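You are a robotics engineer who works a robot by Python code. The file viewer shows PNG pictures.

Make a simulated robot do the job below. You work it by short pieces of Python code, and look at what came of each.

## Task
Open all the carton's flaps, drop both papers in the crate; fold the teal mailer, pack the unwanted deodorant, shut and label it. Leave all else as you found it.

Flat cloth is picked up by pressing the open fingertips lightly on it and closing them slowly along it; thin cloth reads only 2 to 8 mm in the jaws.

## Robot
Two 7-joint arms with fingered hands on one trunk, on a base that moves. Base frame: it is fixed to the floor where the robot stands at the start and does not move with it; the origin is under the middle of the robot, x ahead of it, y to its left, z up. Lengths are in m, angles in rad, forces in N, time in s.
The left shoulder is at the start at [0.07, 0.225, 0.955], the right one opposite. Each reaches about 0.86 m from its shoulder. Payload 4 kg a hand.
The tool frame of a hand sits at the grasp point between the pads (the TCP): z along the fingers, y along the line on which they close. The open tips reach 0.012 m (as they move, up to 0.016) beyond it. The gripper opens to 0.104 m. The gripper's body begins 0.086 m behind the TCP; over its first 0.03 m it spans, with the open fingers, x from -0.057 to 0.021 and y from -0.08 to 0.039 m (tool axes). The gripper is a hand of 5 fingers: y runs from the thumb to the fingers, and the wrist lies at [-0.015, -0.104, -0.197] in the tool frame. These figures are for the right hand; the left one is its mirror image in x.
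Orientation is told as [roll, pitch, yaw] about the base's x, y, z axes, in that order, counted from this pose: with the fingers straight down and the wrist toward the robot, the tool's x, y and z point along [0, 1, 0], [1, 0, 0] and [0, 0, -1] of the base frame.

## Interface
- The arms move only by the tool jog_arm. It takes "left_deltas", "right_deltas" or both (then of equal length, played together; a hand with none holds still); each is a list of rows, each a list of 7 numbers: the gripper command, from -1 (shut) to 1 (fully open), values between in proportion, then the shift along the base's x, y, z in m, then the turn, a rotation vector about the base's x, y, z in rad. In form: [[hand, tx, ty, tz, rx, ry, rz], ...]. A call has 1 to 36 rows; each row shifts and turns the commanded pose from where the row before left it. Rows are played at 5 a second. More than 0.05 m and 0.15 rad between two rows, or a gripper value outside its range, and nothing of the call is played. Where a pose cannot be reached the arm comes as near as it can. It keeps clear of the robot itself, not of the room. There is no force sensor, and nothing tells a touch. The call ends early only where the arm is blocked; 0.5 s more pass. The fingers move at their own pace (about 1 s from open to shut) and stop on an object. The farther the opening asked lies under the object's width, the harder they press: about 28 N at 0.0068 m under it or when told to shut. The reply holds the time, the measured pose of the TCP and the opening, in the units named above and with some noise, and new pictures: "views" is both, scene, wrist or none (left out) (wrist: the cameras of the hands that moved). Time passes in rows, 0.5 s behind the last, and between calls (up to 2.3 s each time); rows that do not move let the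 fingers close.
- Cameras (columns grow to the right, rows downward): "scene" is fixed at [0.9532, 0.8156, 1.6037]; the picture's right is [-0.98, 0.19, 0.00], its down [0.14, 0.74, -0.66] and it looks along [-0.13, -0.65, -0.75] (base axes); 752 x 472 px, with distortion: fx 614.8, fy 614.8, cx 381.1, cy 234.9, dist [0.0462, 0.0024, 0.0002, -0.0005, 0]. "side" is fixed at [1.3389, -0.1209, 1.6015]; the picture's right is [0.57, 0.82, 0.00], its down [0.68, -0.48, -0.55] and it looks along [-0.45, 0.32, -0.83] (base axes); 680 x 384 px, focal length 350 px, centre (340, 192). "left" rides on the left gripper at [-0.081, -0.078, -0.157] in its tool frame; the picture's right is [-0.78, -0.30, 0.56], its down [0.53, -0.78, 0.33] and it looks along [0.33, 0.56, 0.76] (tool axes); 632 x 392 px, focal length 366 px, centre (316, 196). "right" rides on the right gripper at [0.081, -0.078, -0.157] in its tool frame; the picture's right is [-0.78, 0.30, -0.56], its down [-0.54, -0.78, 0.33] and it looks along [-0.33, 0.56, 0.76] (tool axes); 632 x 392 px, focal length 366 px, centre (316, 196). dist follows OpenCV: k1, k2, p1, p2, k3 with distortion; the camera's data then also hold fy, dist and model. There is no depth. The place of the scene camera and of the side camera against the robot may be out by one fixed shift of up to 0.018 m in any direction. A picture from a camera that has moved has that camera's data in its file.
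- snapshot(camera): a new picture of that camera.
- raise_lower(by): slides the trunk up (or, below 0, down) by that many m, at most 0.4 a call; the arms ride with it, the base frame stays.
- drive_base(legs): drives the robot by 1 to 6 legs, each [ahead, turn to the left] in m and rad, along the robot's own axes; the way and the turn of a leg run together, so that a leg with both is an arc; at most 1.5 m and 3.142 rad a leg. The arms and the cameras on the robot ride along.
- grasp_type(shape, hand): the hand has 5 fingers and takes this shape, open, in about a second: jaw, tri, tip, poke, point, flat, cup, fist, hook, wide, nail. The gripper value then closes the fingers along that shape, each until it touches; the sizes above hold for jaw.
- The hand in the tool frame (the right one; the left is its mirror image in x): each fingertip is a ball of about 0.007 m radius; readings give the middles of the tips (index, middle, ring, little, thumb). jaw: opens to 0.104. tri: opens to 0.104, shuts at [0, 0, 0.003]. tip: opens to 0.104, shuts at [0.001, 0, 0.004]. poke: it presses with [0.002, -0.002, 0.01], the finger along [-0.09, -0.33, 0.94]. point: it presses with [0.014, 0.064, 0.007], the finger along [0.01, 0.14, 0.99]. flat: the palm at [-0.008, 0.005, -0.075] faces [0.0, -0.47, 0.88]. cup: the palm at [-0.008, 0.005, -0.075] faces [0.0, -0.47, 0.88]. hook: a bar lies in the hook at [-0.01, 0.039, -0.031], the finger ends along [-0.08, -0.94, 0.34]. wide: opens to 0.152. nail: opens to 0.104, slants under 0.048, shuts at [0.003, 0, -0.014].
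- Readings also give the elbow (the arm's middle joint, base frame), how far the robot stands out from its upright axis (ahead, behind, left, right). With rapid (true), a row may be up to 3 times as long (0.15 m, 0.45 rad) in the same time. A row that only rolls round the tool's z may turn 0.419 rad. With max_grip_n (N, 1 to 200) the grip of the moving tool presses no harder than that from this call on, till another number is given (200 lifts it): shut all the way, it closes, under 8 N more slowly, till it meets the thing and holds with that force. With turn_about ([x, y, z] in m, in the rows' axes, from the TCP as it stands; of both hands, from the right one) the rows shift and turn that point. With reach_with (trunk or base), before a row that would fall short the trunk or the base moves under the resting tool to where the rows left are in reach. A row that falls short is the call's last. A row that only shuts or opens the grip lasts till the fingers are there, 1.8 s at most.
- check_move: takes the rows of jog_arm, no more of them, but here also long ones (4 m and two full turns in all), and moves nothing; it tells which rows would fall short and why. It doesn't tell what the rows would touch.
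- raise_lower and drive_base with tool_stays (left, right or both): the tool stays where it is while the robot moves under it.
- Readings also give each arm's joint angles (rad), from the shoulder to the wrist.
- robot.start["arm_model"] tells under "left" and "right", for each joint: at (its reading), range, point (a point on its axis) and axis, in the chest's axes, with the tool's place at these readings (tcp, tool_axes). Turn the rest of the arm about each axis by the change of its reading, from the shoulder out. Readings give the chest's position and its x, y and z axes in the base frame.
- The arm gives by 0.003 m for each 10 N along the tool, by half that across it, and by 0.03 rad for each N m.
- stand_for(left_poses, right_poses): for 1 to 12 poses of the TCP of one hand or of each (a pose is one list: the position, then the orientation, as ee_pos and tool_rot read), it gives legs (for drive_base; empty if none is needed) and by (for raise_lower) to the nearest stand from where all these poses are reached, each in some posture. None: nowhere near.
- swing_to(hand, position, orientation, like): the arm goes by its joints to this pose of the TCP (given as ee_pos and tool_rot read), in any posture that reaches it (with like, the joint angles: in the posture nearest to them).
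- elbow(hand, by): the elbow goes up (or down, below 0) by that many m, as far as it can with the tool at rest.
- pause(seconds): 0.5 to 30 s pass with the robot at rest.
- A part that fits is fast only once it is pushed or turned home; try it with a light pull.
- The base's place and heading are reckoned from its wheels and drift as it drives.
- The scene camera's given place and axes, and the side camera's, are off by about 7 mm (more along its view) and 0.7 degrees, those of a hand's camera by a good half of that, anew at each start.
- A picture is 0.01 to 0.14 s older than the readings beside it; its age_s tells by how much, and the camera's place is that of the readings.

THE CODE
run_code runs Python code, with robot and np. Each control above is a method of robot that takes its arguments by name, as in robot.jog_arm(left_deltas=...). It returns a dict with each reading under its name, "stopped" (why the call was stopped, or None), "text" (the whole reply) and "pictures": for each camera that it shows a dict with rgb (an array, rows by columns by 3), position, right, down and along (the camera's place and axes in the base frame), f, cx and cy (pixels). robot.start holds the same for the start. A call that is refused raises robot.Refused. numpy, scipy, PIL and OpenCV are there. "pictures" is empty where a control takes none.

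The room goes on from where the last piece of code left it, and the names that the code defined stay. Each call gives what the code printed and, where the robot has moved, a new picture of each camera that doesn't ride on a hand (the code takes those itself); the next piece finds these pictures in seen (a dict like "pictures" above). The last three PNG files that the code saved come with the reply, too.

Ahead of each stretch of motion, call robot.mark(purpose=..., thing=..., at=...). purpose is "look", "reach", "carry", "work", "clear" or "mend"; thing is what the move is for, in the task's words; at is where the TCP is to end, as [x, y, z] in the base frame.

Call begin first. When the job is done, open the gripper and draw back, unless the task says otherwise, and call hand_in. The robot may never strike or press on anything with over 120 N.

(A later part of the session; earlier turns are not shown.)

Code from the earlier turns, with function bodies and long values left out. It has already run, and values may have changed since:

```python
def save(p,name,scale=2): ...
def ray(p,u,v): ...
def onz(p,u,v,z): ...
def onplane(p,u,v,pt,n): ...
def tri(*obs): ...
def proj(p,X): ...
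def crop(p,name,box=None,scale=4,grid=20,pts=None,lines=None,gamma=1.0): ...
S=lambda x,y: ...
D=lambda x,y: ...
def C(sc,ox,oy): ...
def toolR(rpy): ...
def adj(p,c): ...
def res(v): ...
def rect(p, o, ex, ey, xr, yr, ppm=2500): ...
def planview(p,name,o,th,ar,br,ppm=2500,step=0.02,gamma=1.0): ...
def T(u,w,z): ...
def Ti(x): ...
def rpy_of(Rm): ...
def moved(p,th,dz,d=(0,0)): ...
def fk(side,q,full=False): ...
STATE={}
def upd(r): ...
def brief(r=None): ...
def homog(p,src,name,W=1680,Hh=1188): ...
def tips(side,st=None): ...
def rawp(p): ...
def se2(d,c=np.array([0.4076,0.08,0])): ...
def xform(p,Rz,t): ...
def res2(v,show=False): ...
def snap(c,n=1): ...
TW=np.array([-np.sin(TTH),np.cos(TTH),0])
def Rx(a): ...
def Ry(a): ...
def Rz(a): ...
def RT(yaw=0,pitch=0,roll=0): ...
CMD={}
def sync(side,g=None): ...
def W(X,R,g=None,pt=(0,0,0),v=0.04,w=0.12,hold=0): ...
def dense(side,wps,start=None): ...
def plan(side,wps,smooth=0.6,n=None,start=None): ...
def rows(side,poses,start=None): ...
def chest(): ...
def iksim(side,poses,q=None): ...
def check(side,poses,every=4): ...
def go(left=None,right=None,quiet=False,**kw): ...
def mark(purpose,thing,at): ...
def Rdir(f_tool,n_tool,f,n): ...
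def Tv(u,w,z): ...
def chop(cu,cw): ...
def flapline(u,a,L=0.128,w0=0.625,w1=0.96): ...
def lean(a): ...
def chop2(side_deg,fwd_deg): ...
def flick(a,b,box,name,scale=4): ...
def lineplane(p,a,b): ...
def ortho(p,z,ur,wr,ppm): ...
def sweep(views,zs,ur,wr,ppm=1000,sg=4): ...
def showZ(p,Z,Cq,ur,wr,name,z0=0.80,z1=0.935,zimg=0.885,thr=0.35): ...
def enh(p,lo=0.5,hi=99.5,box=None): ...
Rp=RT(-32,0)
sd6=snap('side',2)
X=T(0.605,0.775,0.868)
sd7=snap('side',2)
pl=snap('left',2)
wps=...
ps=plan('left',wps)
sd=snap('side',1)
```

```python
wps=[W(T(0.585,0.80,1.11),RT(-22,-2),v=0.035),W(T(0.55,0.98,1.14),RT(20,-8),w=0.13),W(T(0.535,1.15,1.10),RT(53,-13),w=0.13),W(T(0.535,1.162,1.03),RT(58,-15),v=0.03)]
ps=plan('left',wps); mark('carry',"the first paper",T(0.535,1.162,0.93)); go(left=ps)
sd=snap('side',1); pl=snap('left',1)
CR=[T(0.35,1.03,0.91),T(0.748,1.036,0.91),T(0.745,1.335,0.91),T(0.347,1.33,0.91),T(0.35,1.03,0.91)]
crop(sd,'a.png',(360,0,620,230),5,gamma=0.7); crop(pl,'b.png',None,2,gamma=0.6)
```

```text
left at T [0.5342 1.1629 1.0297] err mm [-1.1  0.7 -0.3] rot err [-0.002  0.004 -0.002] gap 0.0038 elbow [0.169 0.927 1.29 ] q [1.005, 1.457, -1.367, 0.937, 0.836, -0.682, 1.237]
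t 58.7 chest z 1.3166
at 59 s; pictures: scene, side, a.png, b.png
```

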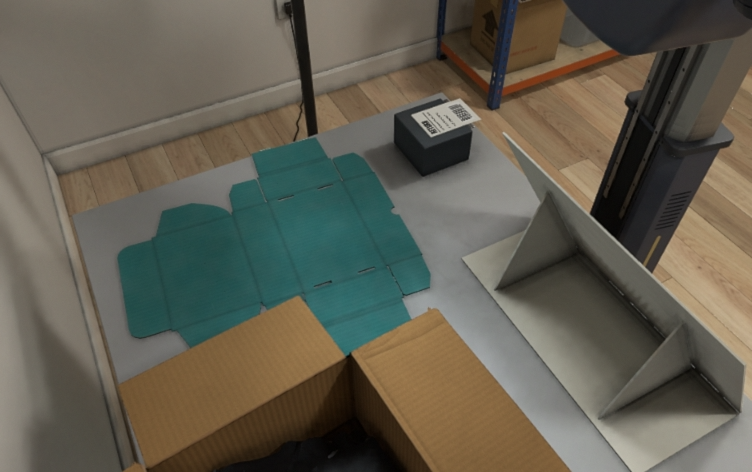

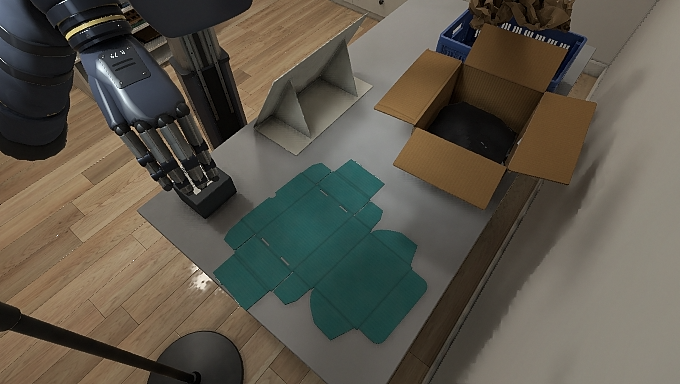

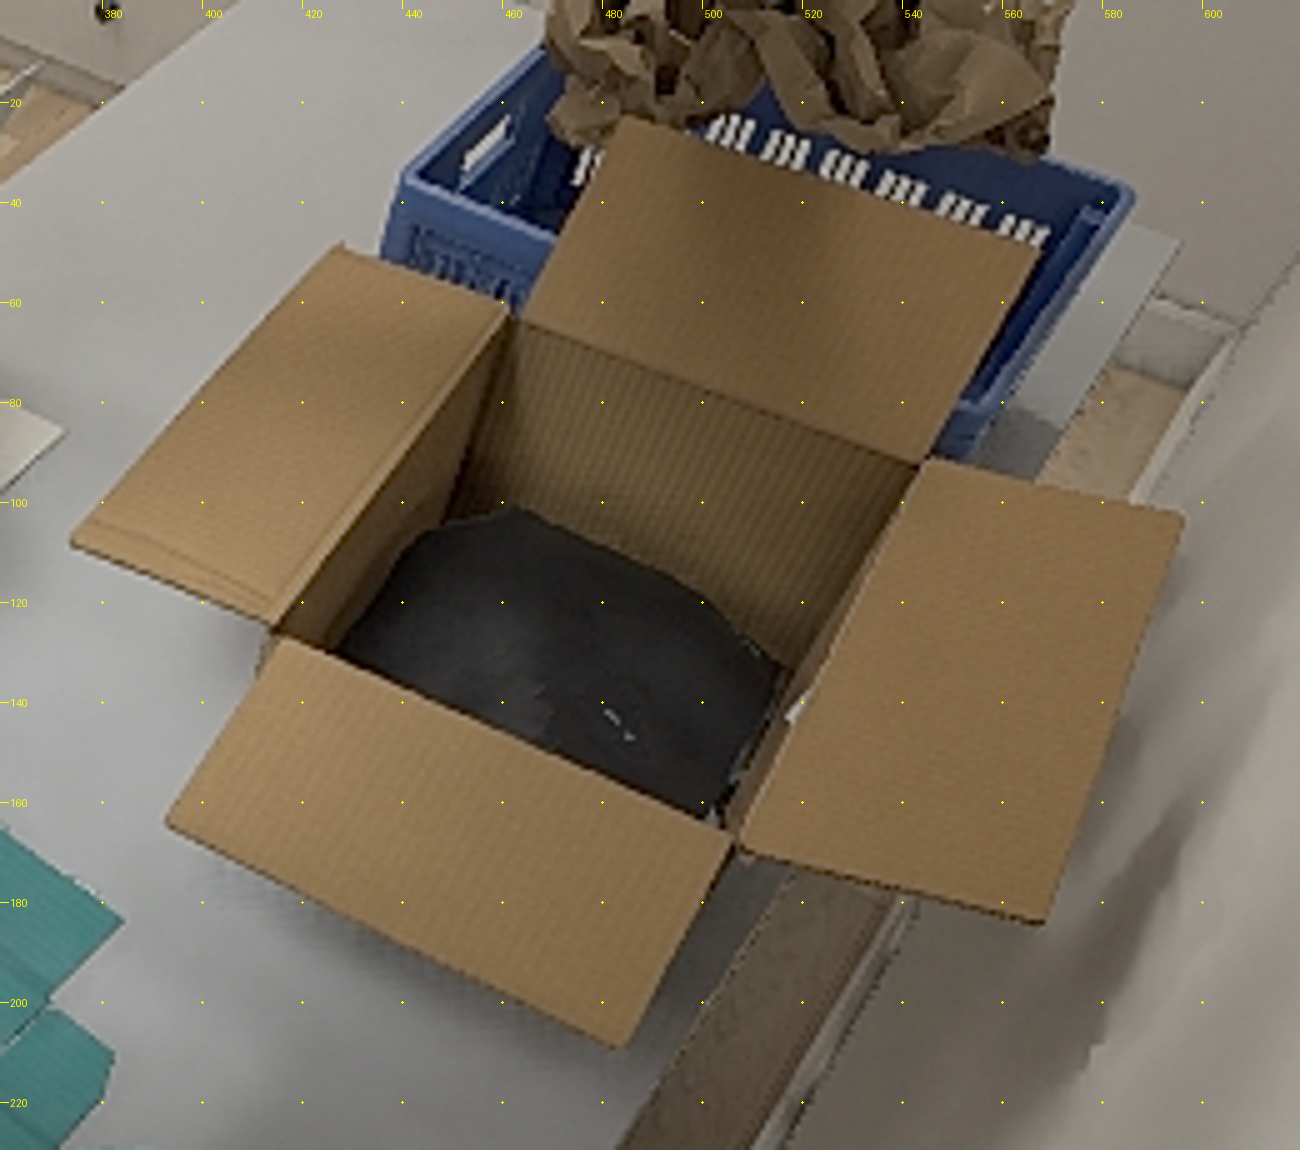

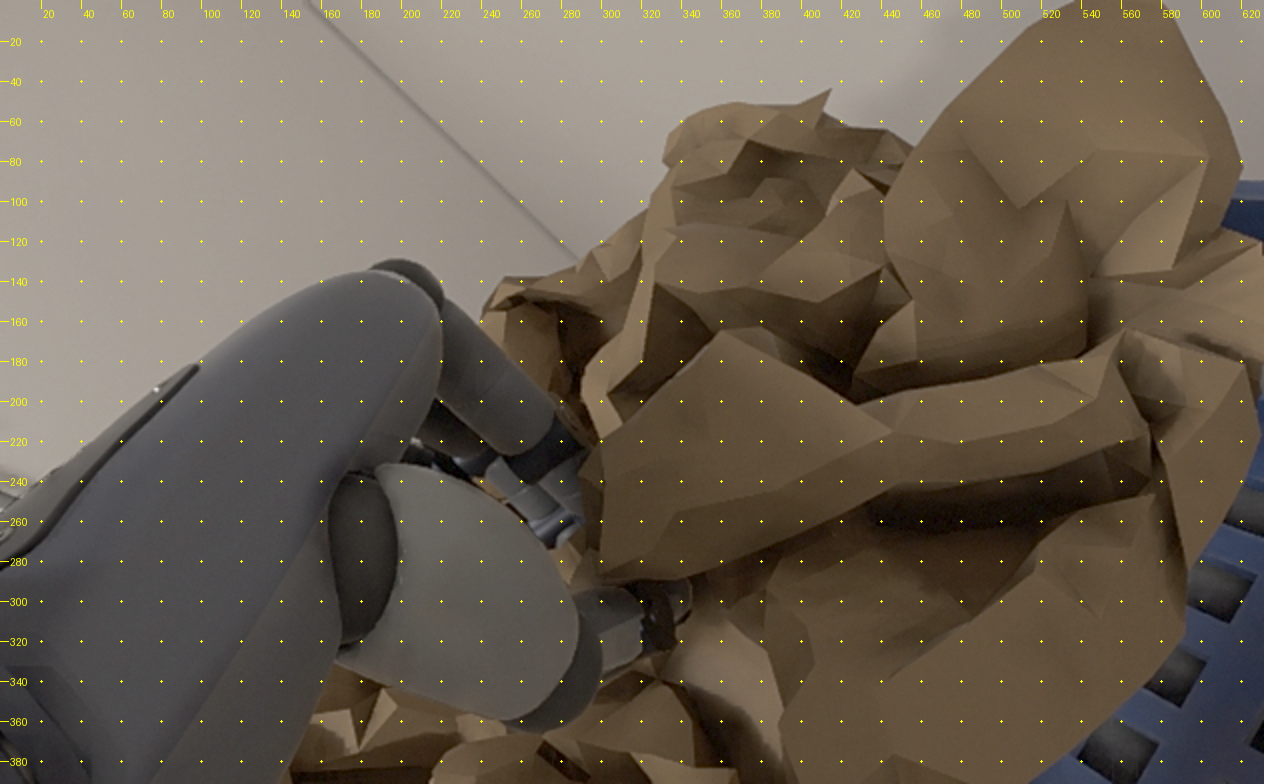

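```python
Rd=RT(58,-16)
ps=plan('left',[W(T(0.537,1.168,0.945),Rd,v=0.03)]); go(left=ps)
mark('clear',"the first paper",T(0.535,1.15,1.05))
ps=[(CMD['left'][0],Rd,0.8)]+plan('left',[W(T(0.535,1.155,1.05),RT(55,-14),g=0.9,v=0.035)],start=(CMD['left'][0],Rd,0.8)); go(left=ps)
sd=snap('side',1); pl=snap('left',1)
crop(sd,'a.png',(360,0,620,230),4,gamma=0.7); crop(pl,'b.png',None,2,gamma=0.6)
```

```text
left at T [0.5356 1.1697 0.9444] err mm [-1.9  1.2 -0.6] rot err [-0.003  0.006  0.003] gap 0.0038 elbow [0.206 0.904 1.249] q [0.92, 1.285, -1.522, 0.688, 0.822, -0.485, 1.408]
t 60.4 chest z 1.3144
left at T [0.5338 1.1557 1.0496] err mm [-1.4  0.4 -0.4] rot err [-0.002 -0.002  0.005] gap 0.0965 elbow [0.157 0.93  1.298] q [1.08, 1.503, -1.395, 0.993, 0.89, -0.698, 1.15]
t 62.8 chest z 1.3144
at 63 s; pictures: scene, side, a.png, b.png
```

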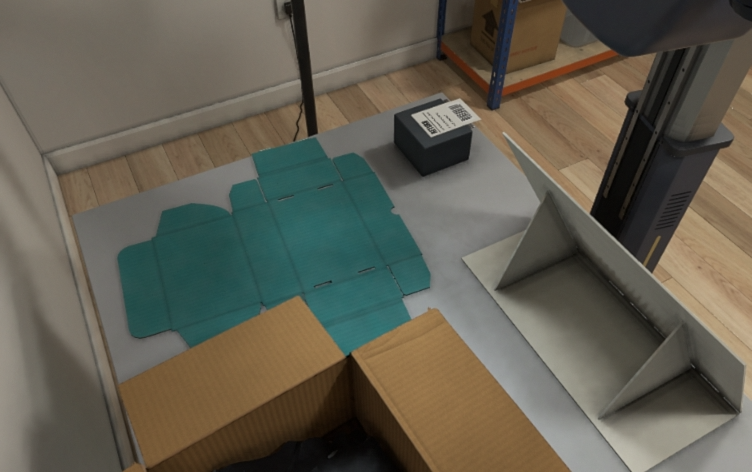

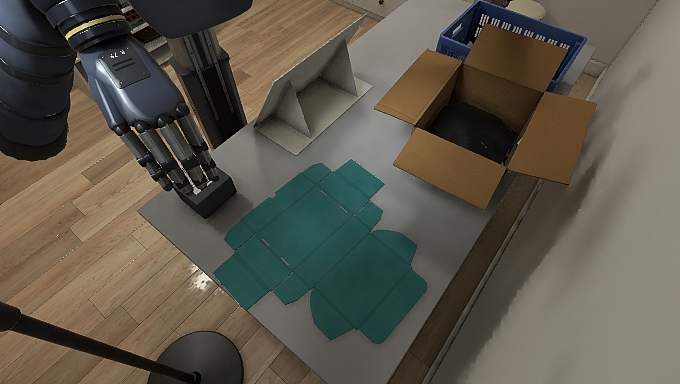

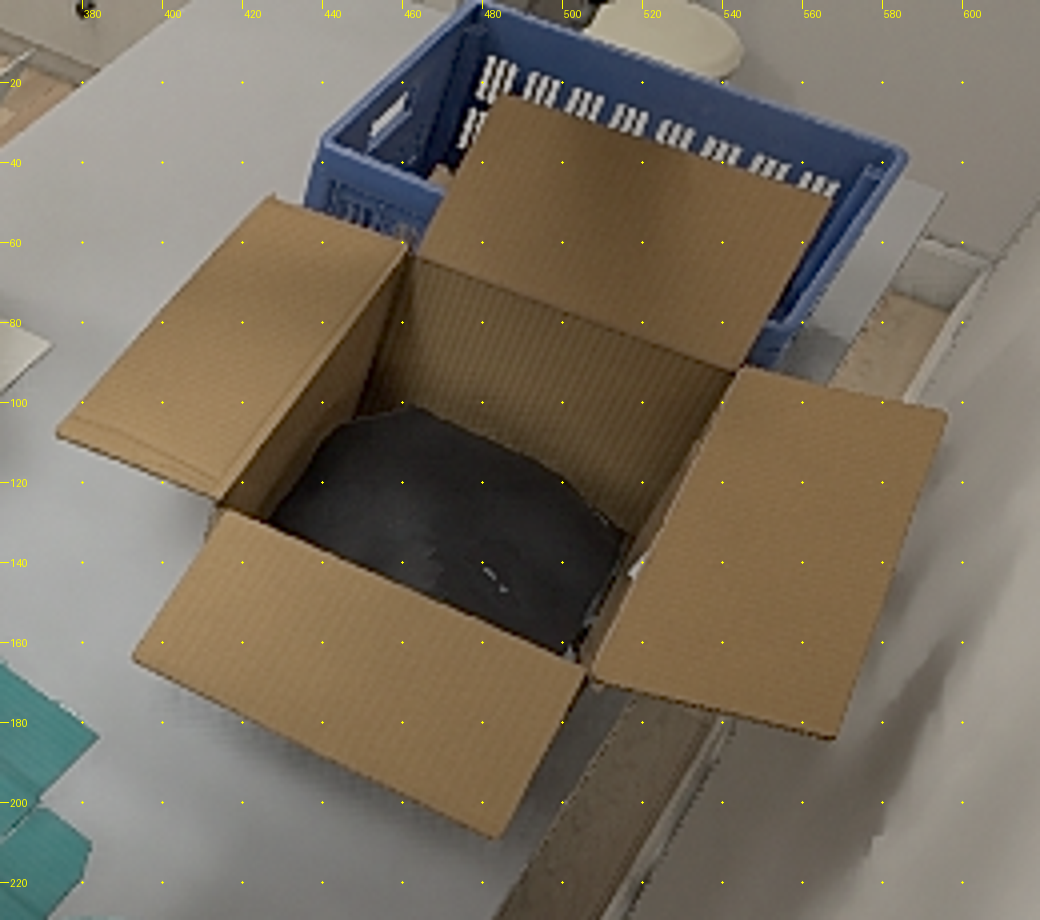

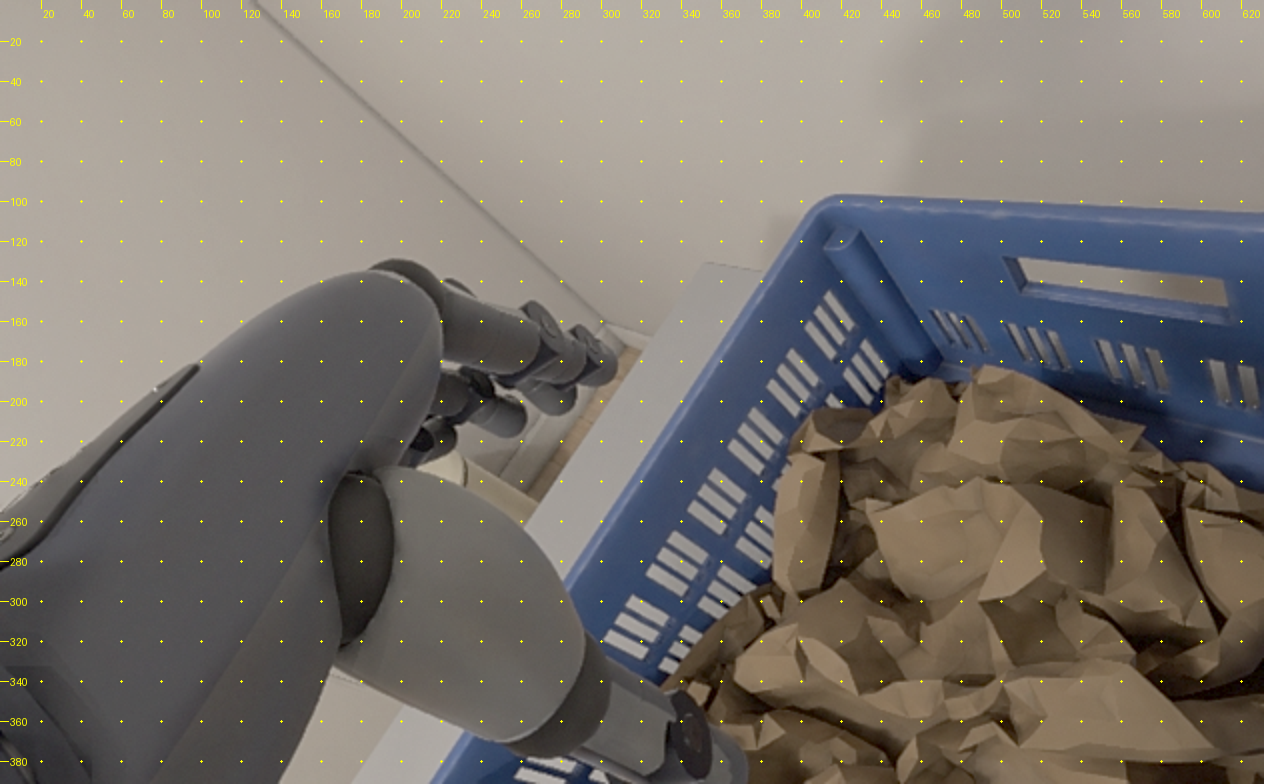

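```python
ps=plan('left',[W(T(0.55,1.0,1.06),RT(30,-8),w=0.13),W(T(0.575,0.84,1.01),RT(5,-2),g=0.8,w=0.13)])
mark('reach',"the second paper",ps[-1][0]); go(left=ps)
plD=snap('left',6); sdD=snap('side',6); scD=snap('scene',6)
crop(plD,'a.png',None,2,gamma=0.4); crop(sdD,'b.png',(410,80,540,180),9,gamma=0.4); crop(scD,'c.png',(190,395,410,472),6,gamma=0.4)
```

```text
left at T [0.575  0.8419 1.0107] err mm [-0.5  1.9  0.7] rot err [ 0.003 -0.004  0.002] gap 0.0911 elbow [0.174 0.927 1.29 ] q [1.1, 1.445, -1.389, 1.557, 1.087, -0.691, 0.675]
t 65.4 chest z 1.3167
at 65 s; pictures: scene, side, a.png, b.png, c.png
```

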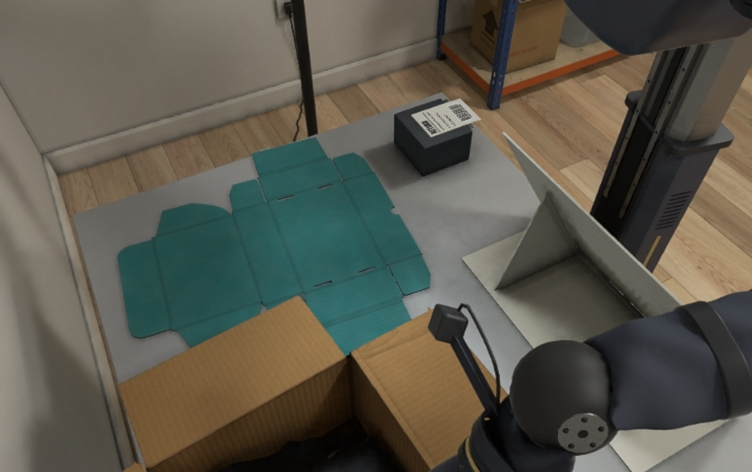

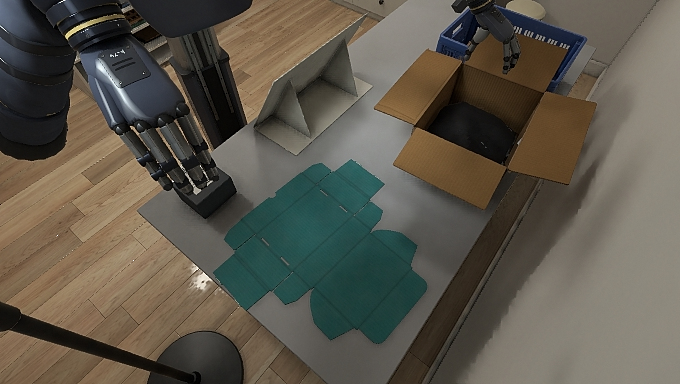

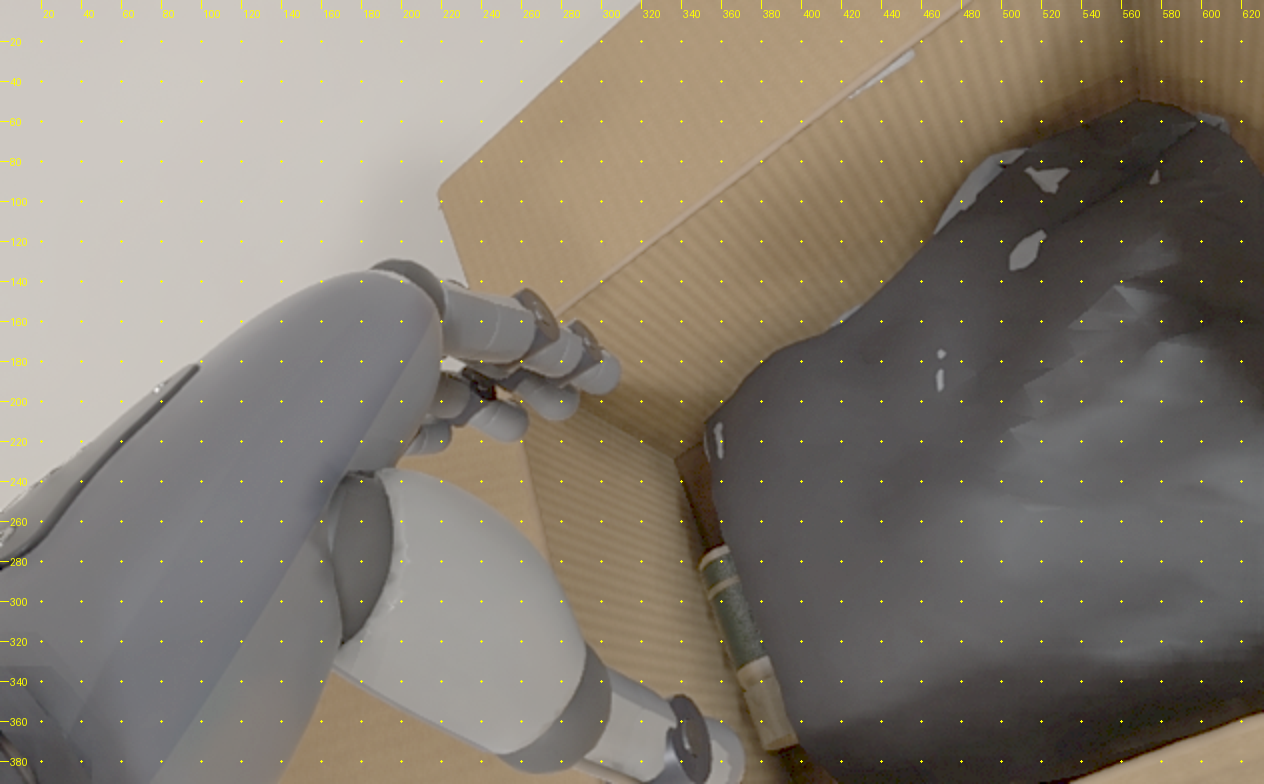

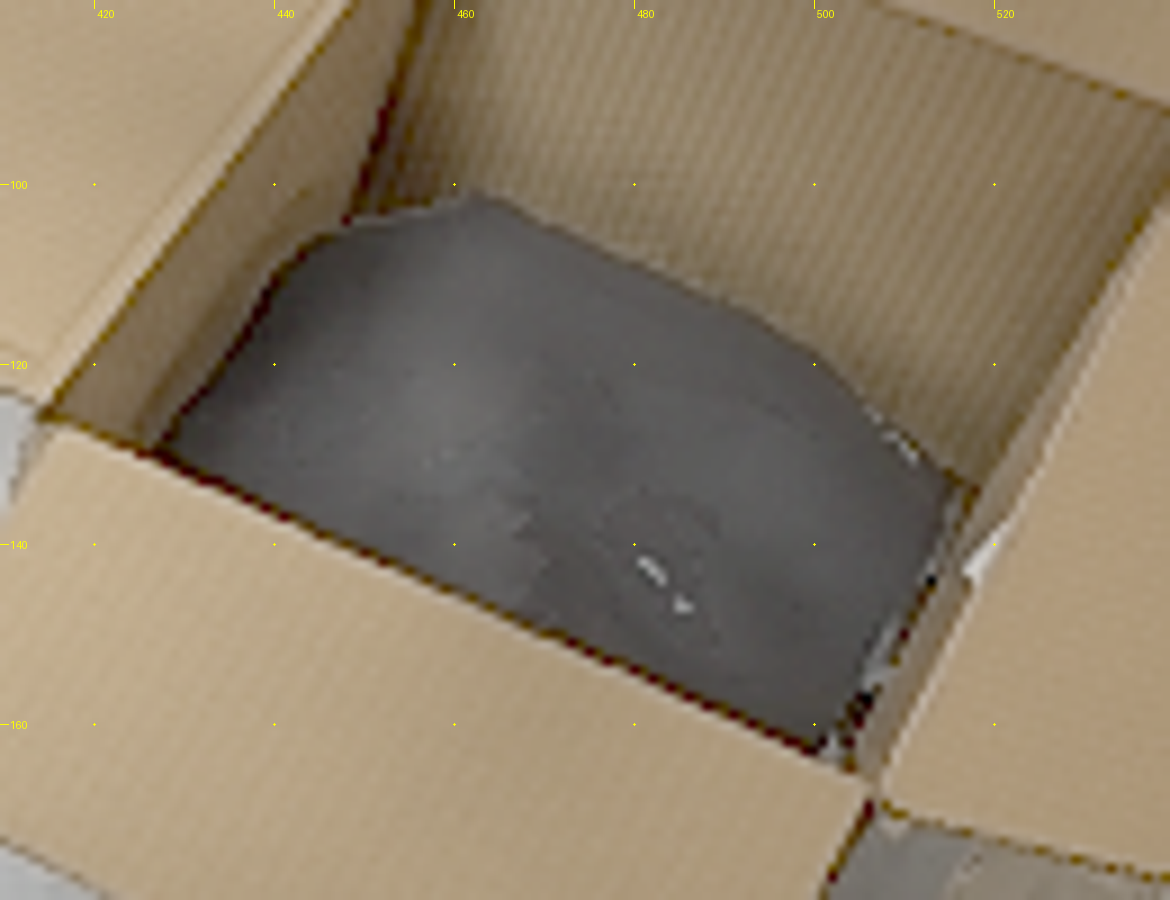

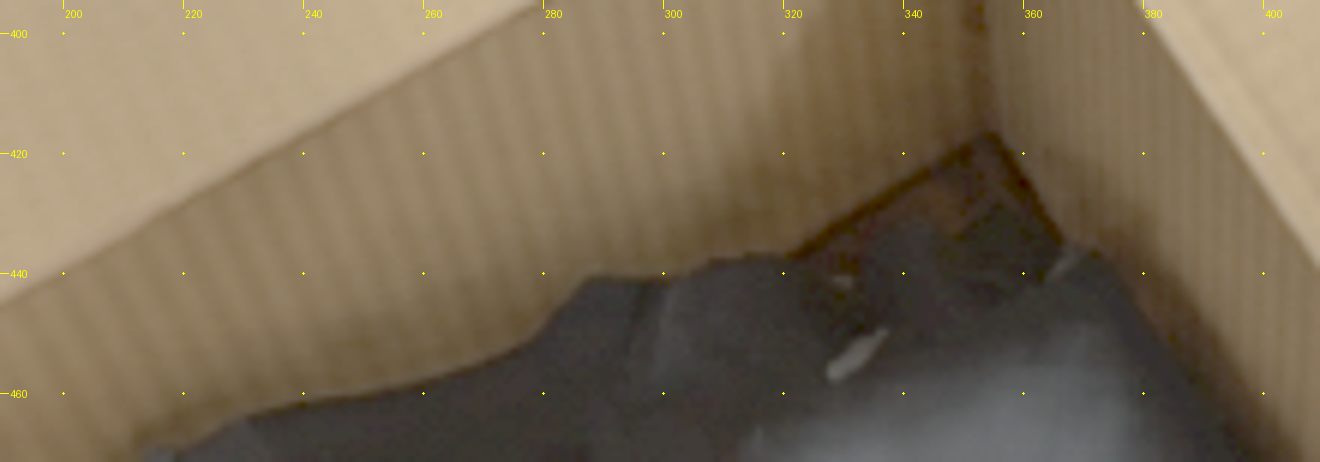

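```python
for n,a,b in [('spot1',(470,189),(482,143)),('spot2',(470,176),(485.5,147)),('spot3',(359,219),(509.5,129)),('e',(490,82),(506,156)),('e2',(420,159),(508,151))]:
    x,e=tri((plD,*a),(sdD,*b)); print(n,Ti(x),np.round(e,4))
print('floor corner',Ti(onz(plD,337,228,0.754)),Ti(onz(scD,354,417,0.754)))
print('bottle',[Ti(onz(plD,*xy,0.79)) for xy in [(355,274),(390,374)]])
# left silhouette of the tissue seen from both cameras
for w in (0.86,0.88,0.90,0.92):
    print(w,[Ti(onplane(sdD,*xy,T(0,w,0),TW)).round(3).tolist() for xy in [(448,104),(462,101),(480,109),(495,116),(514,133)]],[Ti(onplane(plD,*xy,T(0,w,0),TW)).round(3).tolist() for xy in [(415,390),(395,352),(375,305),(362,268),(353,212)]])
b=(340,40,632,392); q=dict(plD); a=plD['rgb'].astype(float); q['rgb']=np.clip((a-8)*5,0,255).astype(np.uint8); crop(q,'a.png',b,3.2,gamma=0.8)
```

```text
spot1 [0.6669 0.7607 0.8247] [0.0004 0.0004]
spot2 [0.6812 0.7553 0.8219] [0. 0.]
spot3 [0.7055 0.8849 0.8065] [0.0001 0.0001]
e [0.7388 0.704  0.8698] [0.0073 0.0073]
e2 [0.7375 0.7932 0.8092] [0.0017 0.0017]
floor corner [0.7395 0.9402 0.754 ] [0.5153 0.6005 0.754 ]
bottle [array([0.6523, 0.9169, 0.79  ]), array([0.5423, 0.9104, 0.79  ])]
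0.86 [[0.503, 0.86, 0.812], [0.543, 0.86, 0.847], [0.603, 0.86, 0.848], [0.653, 0.86, 0.849], [0.724, 0.86, 0.822]] [[0.518, 0.86, 0.87], [0.544, 0.86, 0.885], [0.579, 0.86, 0.896], [0.61, 0.86, 0.899], [0.672, 0.86, 0.881]]
0.88 [[0.498, 0.88, 0.794], [0.538, 0.88, 0.83], [0.6, 0.88, 0.831], [0.65, 0.88, 0.832], [0.723, 0.88, 0.805]] [[0.521, 0.88, 0.817], [0.552, 0.88, 0.835], [0.593, 0.88, 0.848], [0.629, 0.88, 0.852], [0.703, 0.88, 0.83]]
0.9 [[0.492, 0.9, 0.777], [0.533, 0.9, 0.813], [0.596, 0.9, 0.815], [0.647, 0.9, 0.815], [0.722, 0.9, 0.787]] [[0.525, 0.9, 0.765], [0.56, 0.9, 0.786], [0.607, 0.9, 0.8], [0.649, 0.9, 0.805], [0.734, 0.9, 0.78]]
0.92 [[0.486, 0.92, 0.759], [0.528, 0.92, 0.796], [0.592, 0.92, 0.798], [0.645, 0.92, 0.798], [0.721, 0.92, 0.77]] [[0.528, 0.92, 0.713], [0.569, 0.92, 0.736], [0.622, 0.92, 0.752], [0.669, 0.92, 0.758], [0.765, 0.92, 0.729]]
at 65 s; pictures: a.png
```

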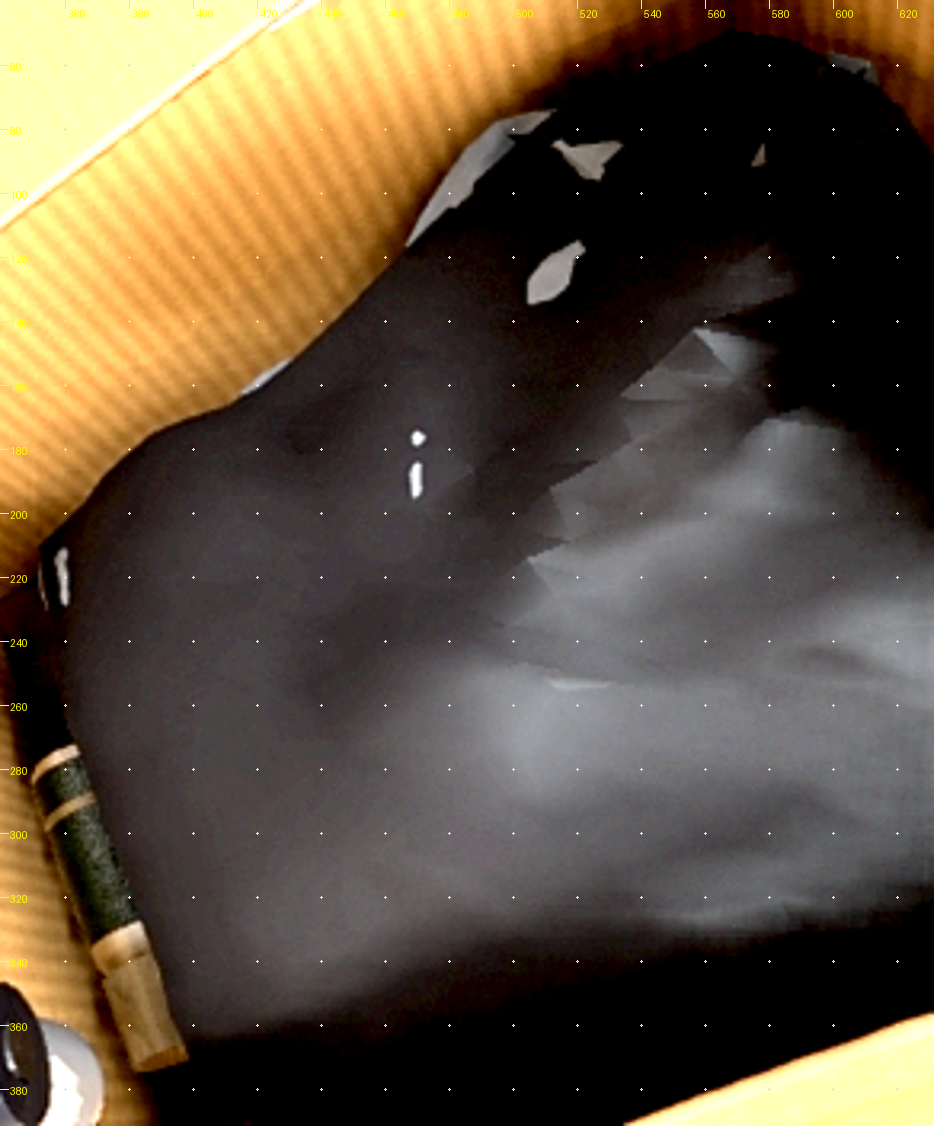

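```python
Rq=RT(2,0)
ps=plan('left',[W(T(0.61,0.795,0.90),Rq,g=0.35),W(T(0.615,0.79,0.842),Rq,v=0.02)]); check('left',ps)
mark('reach',"the second paper",T(0.615,0.79,0.83)); go(left=ps)
print(STATE['left_fingertips'])
plE=snap('left',4); sdE=snap('side',4)
crop(plE,'a.png',None,2,gamma=0.4); 
def bright(p,k=4,o=8):
    q=dict(p); q['rgb']=np.clip((p['rgb'].astype(float)-o)*k,0,255).astype(np.uint8); return q
flick(bright(sdD,2),bright(sdE,2),(410,60,540,180),'b.png',8)
```

```text
0 tcp [0.576 0.838 1.006] elbow [0.178 0.924 1.29 ] wrist [0.464 0.844 1.2  ] q [ 1.1   1.43 -1.39  1.54  1.09 -0.69  0.67] err 0.0001
4 tcp [0.61  0.795 0.894] elbow [0.239 0.878 1.234] wrist [0.505 0.806 1.091] q [ 0.99  1.15 -1.46  1.25  1.02 -0.53  0.7 ] err 0.0000
8 tcp [0.615 0.79  0.842] elbow [0.254 0.855 1.206] wrist [0.51  0.801 1.039] q [ 0.93  1.03 -1.48  1.09  1.02 -0.43  0.69] err 0.0000
9 rows; every row is in reach
left fingertips at the last pose, as now bent (base frame): [[1.004, 0.646, 0.838], [1.001, 0.663, 0.838], [0.995, 0.679, 0.842], [0.989, 0.693, 0.86], [0.9, 0.617, 0.84]]
left at T [0.614  0.791  0.8423] err mm [-1.3  0.7  0.3] rot err [-0.003 -0.003  0.004] gap 0.0708 elbow [0.253 0.859 1.21 ] q [0.958, 1.051, -1.531, 1.105, 1.018, -0.419, 0.73]
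t 67.6 chest z 1.3128
[[-0.0062, 0.0411, 0.0031], [0.0106, 0.0419, 0.0044], [0.0288, 0.0424, 0.0005], [0.0432, 0.0443, -0.0122], [-0.0003, -0.0433, 0.0034]]
at 68 s; pictures: scene, side, a.png, b.png
```

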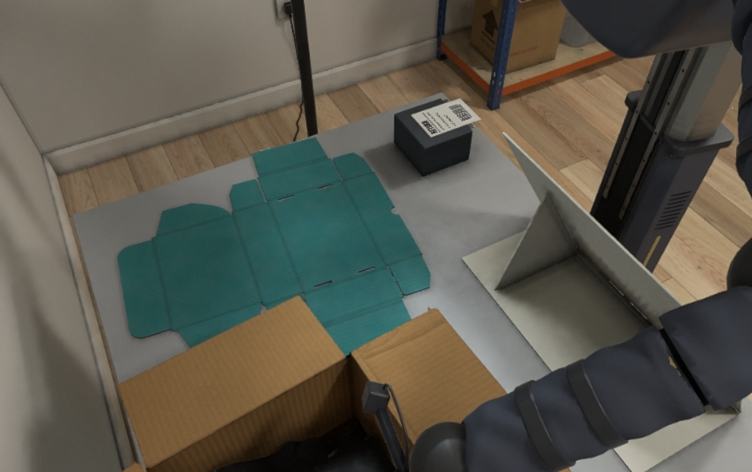

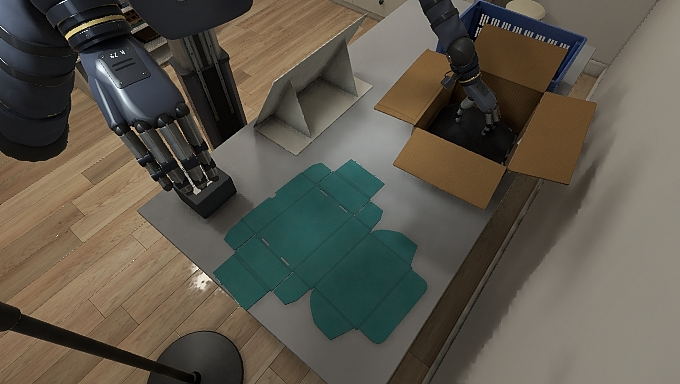

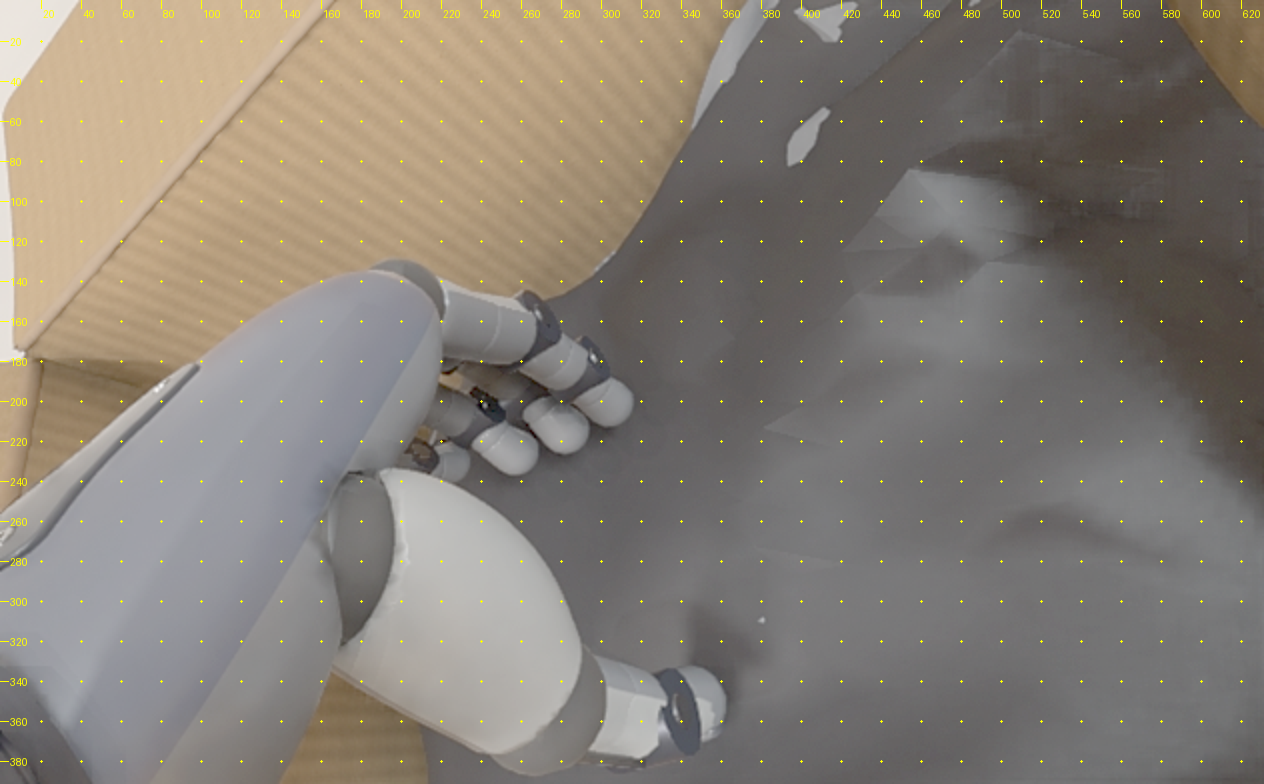

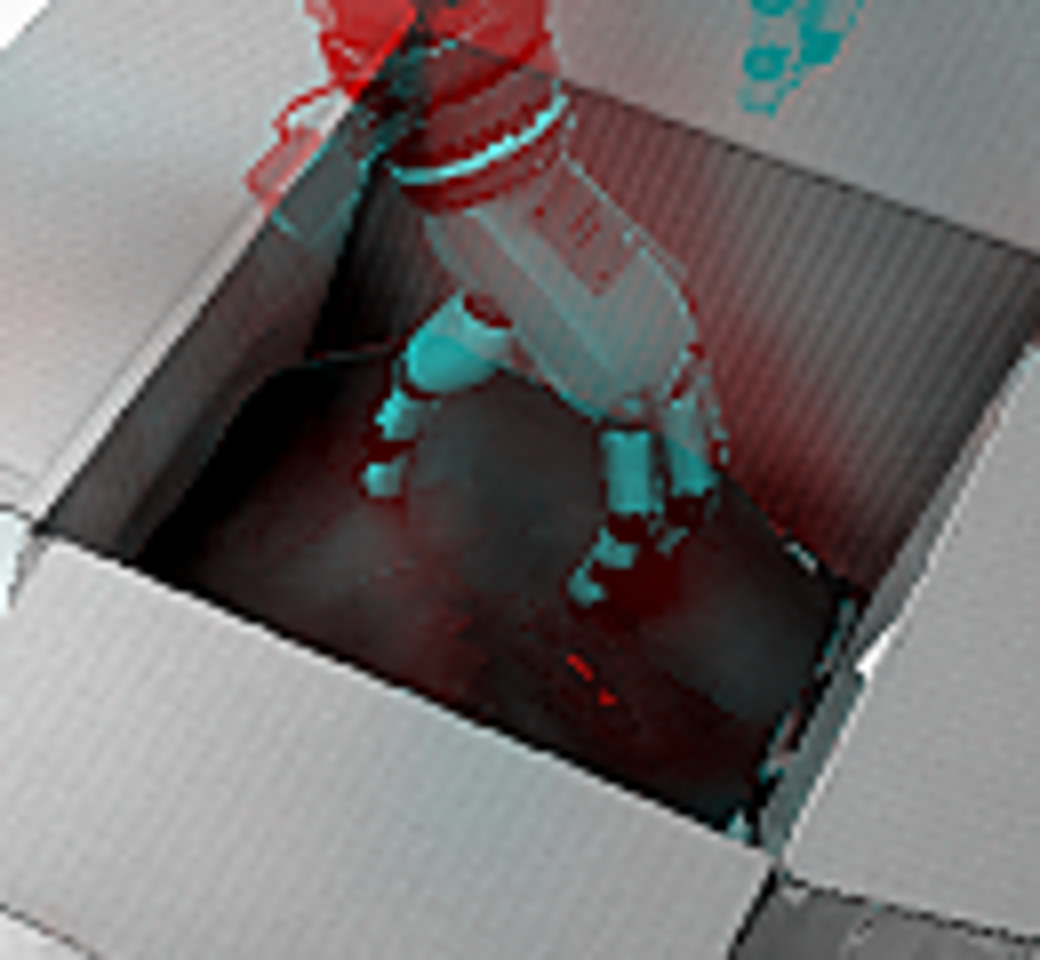

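```python
for n,a,b in [('a',(556,142),(454,84)),('b',(505,214),(382,213)),('c',(512,253),(380,275)),('d',(534,164),(422,124)),('e',(513,125),(403,68)),('f',(602,245),(530,260))]:
    x,e=tri((plD,*a),(plE,*b)); print(n,Ti(x),np.round(e,4))
print([Ti(x).round(3) for x in tips('left')])
crop(bright(plE,5),'a.png',(200,100,480,392),4,gamma=0.8)
```

```text
a [0.6603 0.6848 0.8459] [0.0001 0.0001]
b [0.6258 0.746  0.8343] [0.0009 0.0009]
c [0.5913 0.7557 0.846 ] [0.0008 0.0008]
d [0.6524 0.7068 0.8432] [0.0001 0.0001]
e [0.7042 0.7002 0.8302] [0.0003 0.0003]
f [0.5758 0.6993 0.8293] [0.0002 0.0002]
[array([0.655, 0.786, 0.839]), array([0.655, 0.803, 0.838]), array([0.655, 0.821, 0.842]), array([0.657, 0.836, 0.854]), array([0.571, 0.789, 0.839])]
at 68 s; pictures: a.png
```

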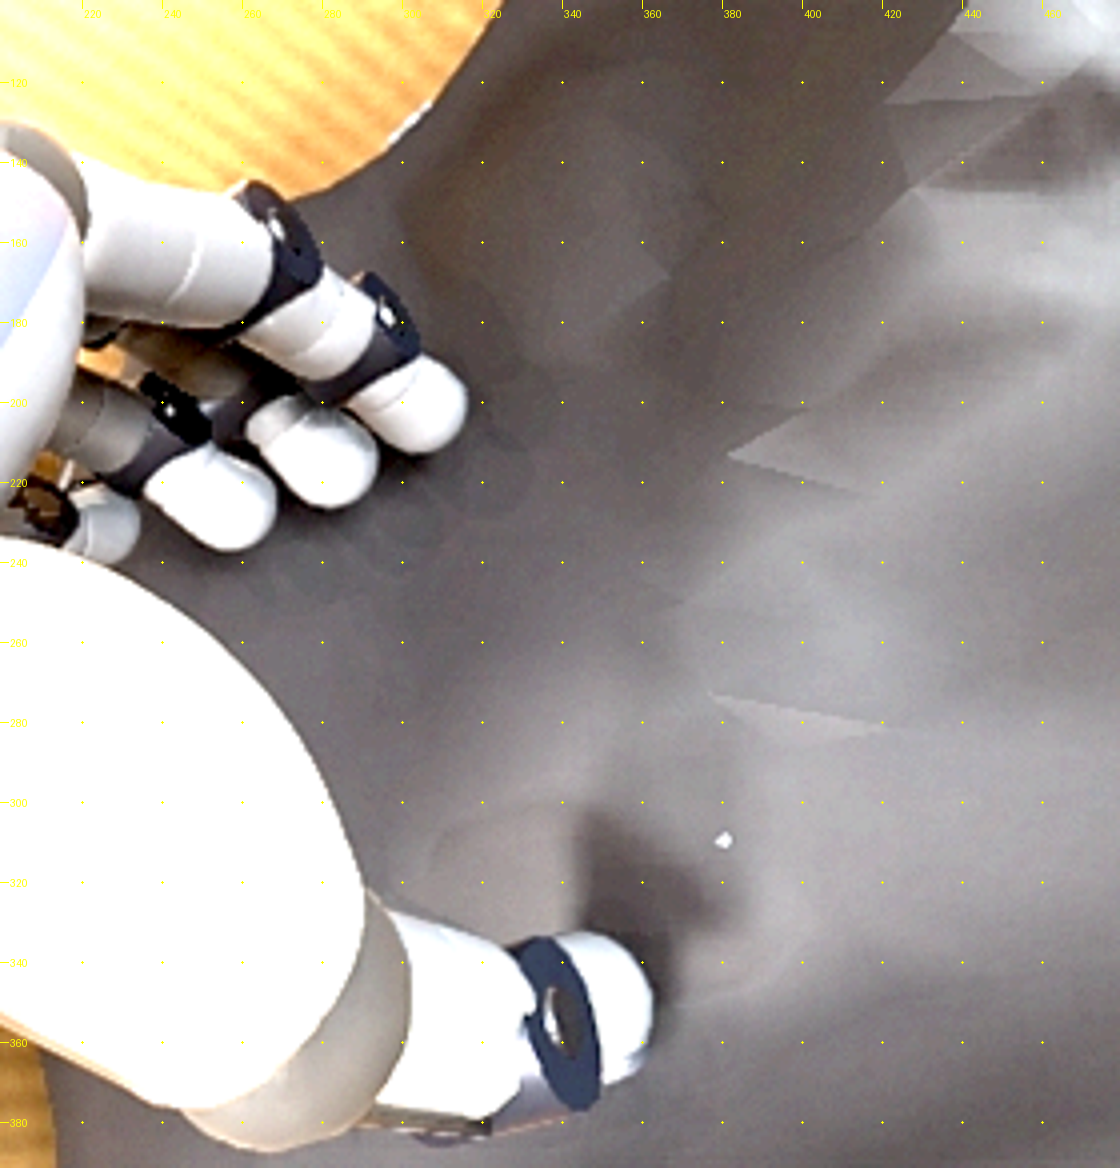

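```python
X=T(0.615,0.79,0.829)
go(left=plan('left',[W(X,Rq,v=0.006)],smooth=0.3))
print(STATE['left_fingertips'])
plF=snap('left',3)
crop(bright(plF,4),'a.png',(200,60,560,392),3.3,gamma=0.8)
```

```text
left at T [0.6143 0.7905 0.8297] err mm [-0.8  0.3  0.7] rot err [-0.003 -0.003  0.004] gap 0.0716 elbow [0.26  0.851 1.203] q [0.941, 1.023, -1.532, 1.061, 1.031, -0.394, 0.714]
t 68.7 chest z 1.3128
[[-0.0062, 0.0411, 0.0031], [0.0106, 0.0419, 0.0044], [0.0288, 0.0424, 0.0005], [0.0432, 0.0443, -0.0122], [0.0001, -0.0437, 0.003]]
at 69 s; pictures: scene, side, a.png
```

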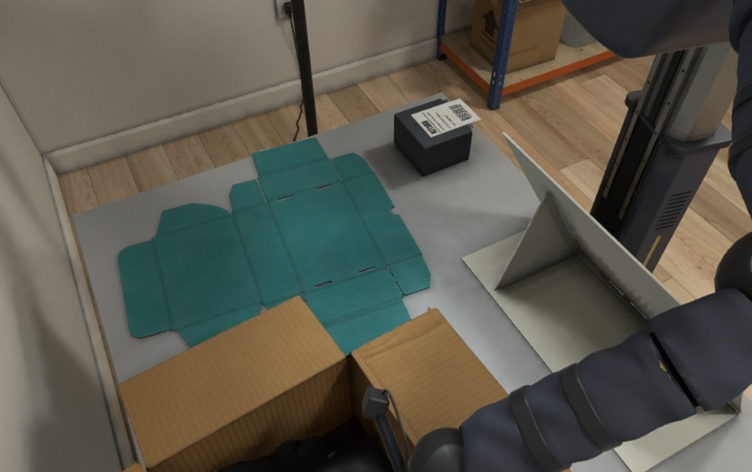

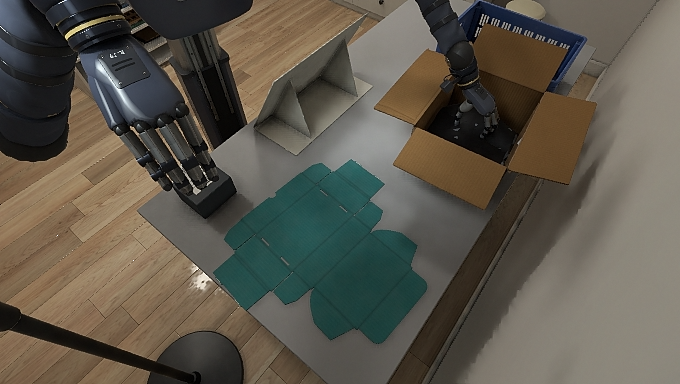

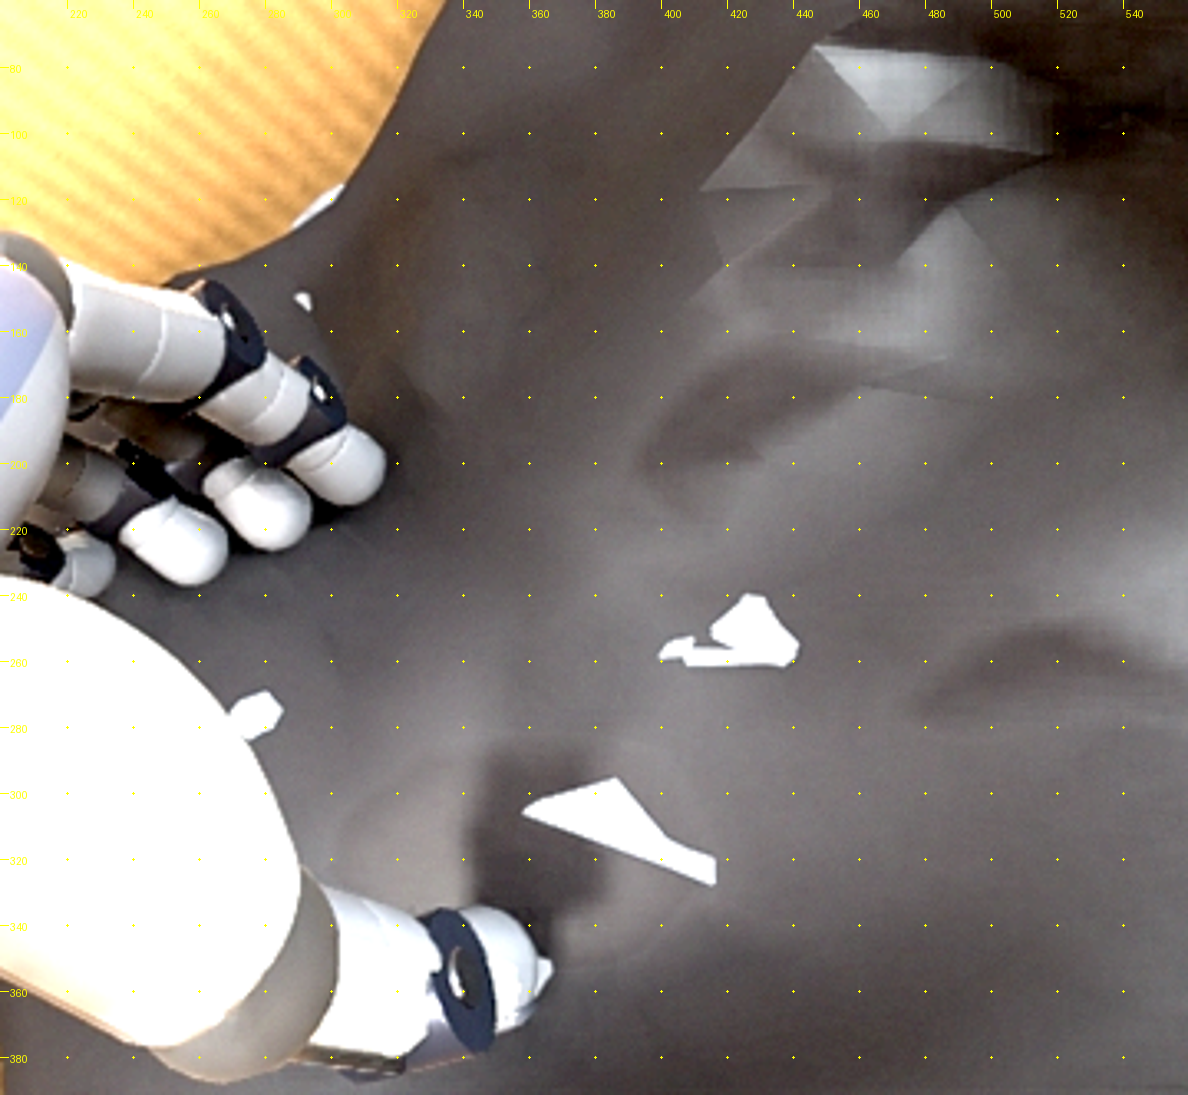

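```python
X=T(0.615,0.79,0.824)
mark('work',"the second paper",X)
ps=plan('left',[W(X,Rq,v=0.005)],smooth=0)+[(X,Rq,g) for g in np.linspace(0.25,-1,10)]+[(X,Rq,-1)]
go(left=ps,max_grip_n=12)
print(STATE['left_fingertips'])
plF=snap('left',2)
crop(bright(plF,3),'a.png',None,2,gamma=0.8)
```

```text
left at T [0.6137 0.7908 0.824 ] err mm [-1.5  0.4  0. ] rot err [-0.001 -0.004  0.004] gap 0.0152 elbow [0.257 0.85  1.197] q [0.93, 1.012, -1.531, 1.045, 1.025, -0.382, 0.717]
t 72.1 chest z 1.3128
[[-0.0067, 0.0138, 0.0037], [0.0107, 0.0107, 0.0024], [0.0287, 0.0118, 0.0008], [0.0424, 0.0111, -0.0121], [-0.0014, -0.0069, -0.0001]]
at 72 s; pictures: scene, side, a.png
```

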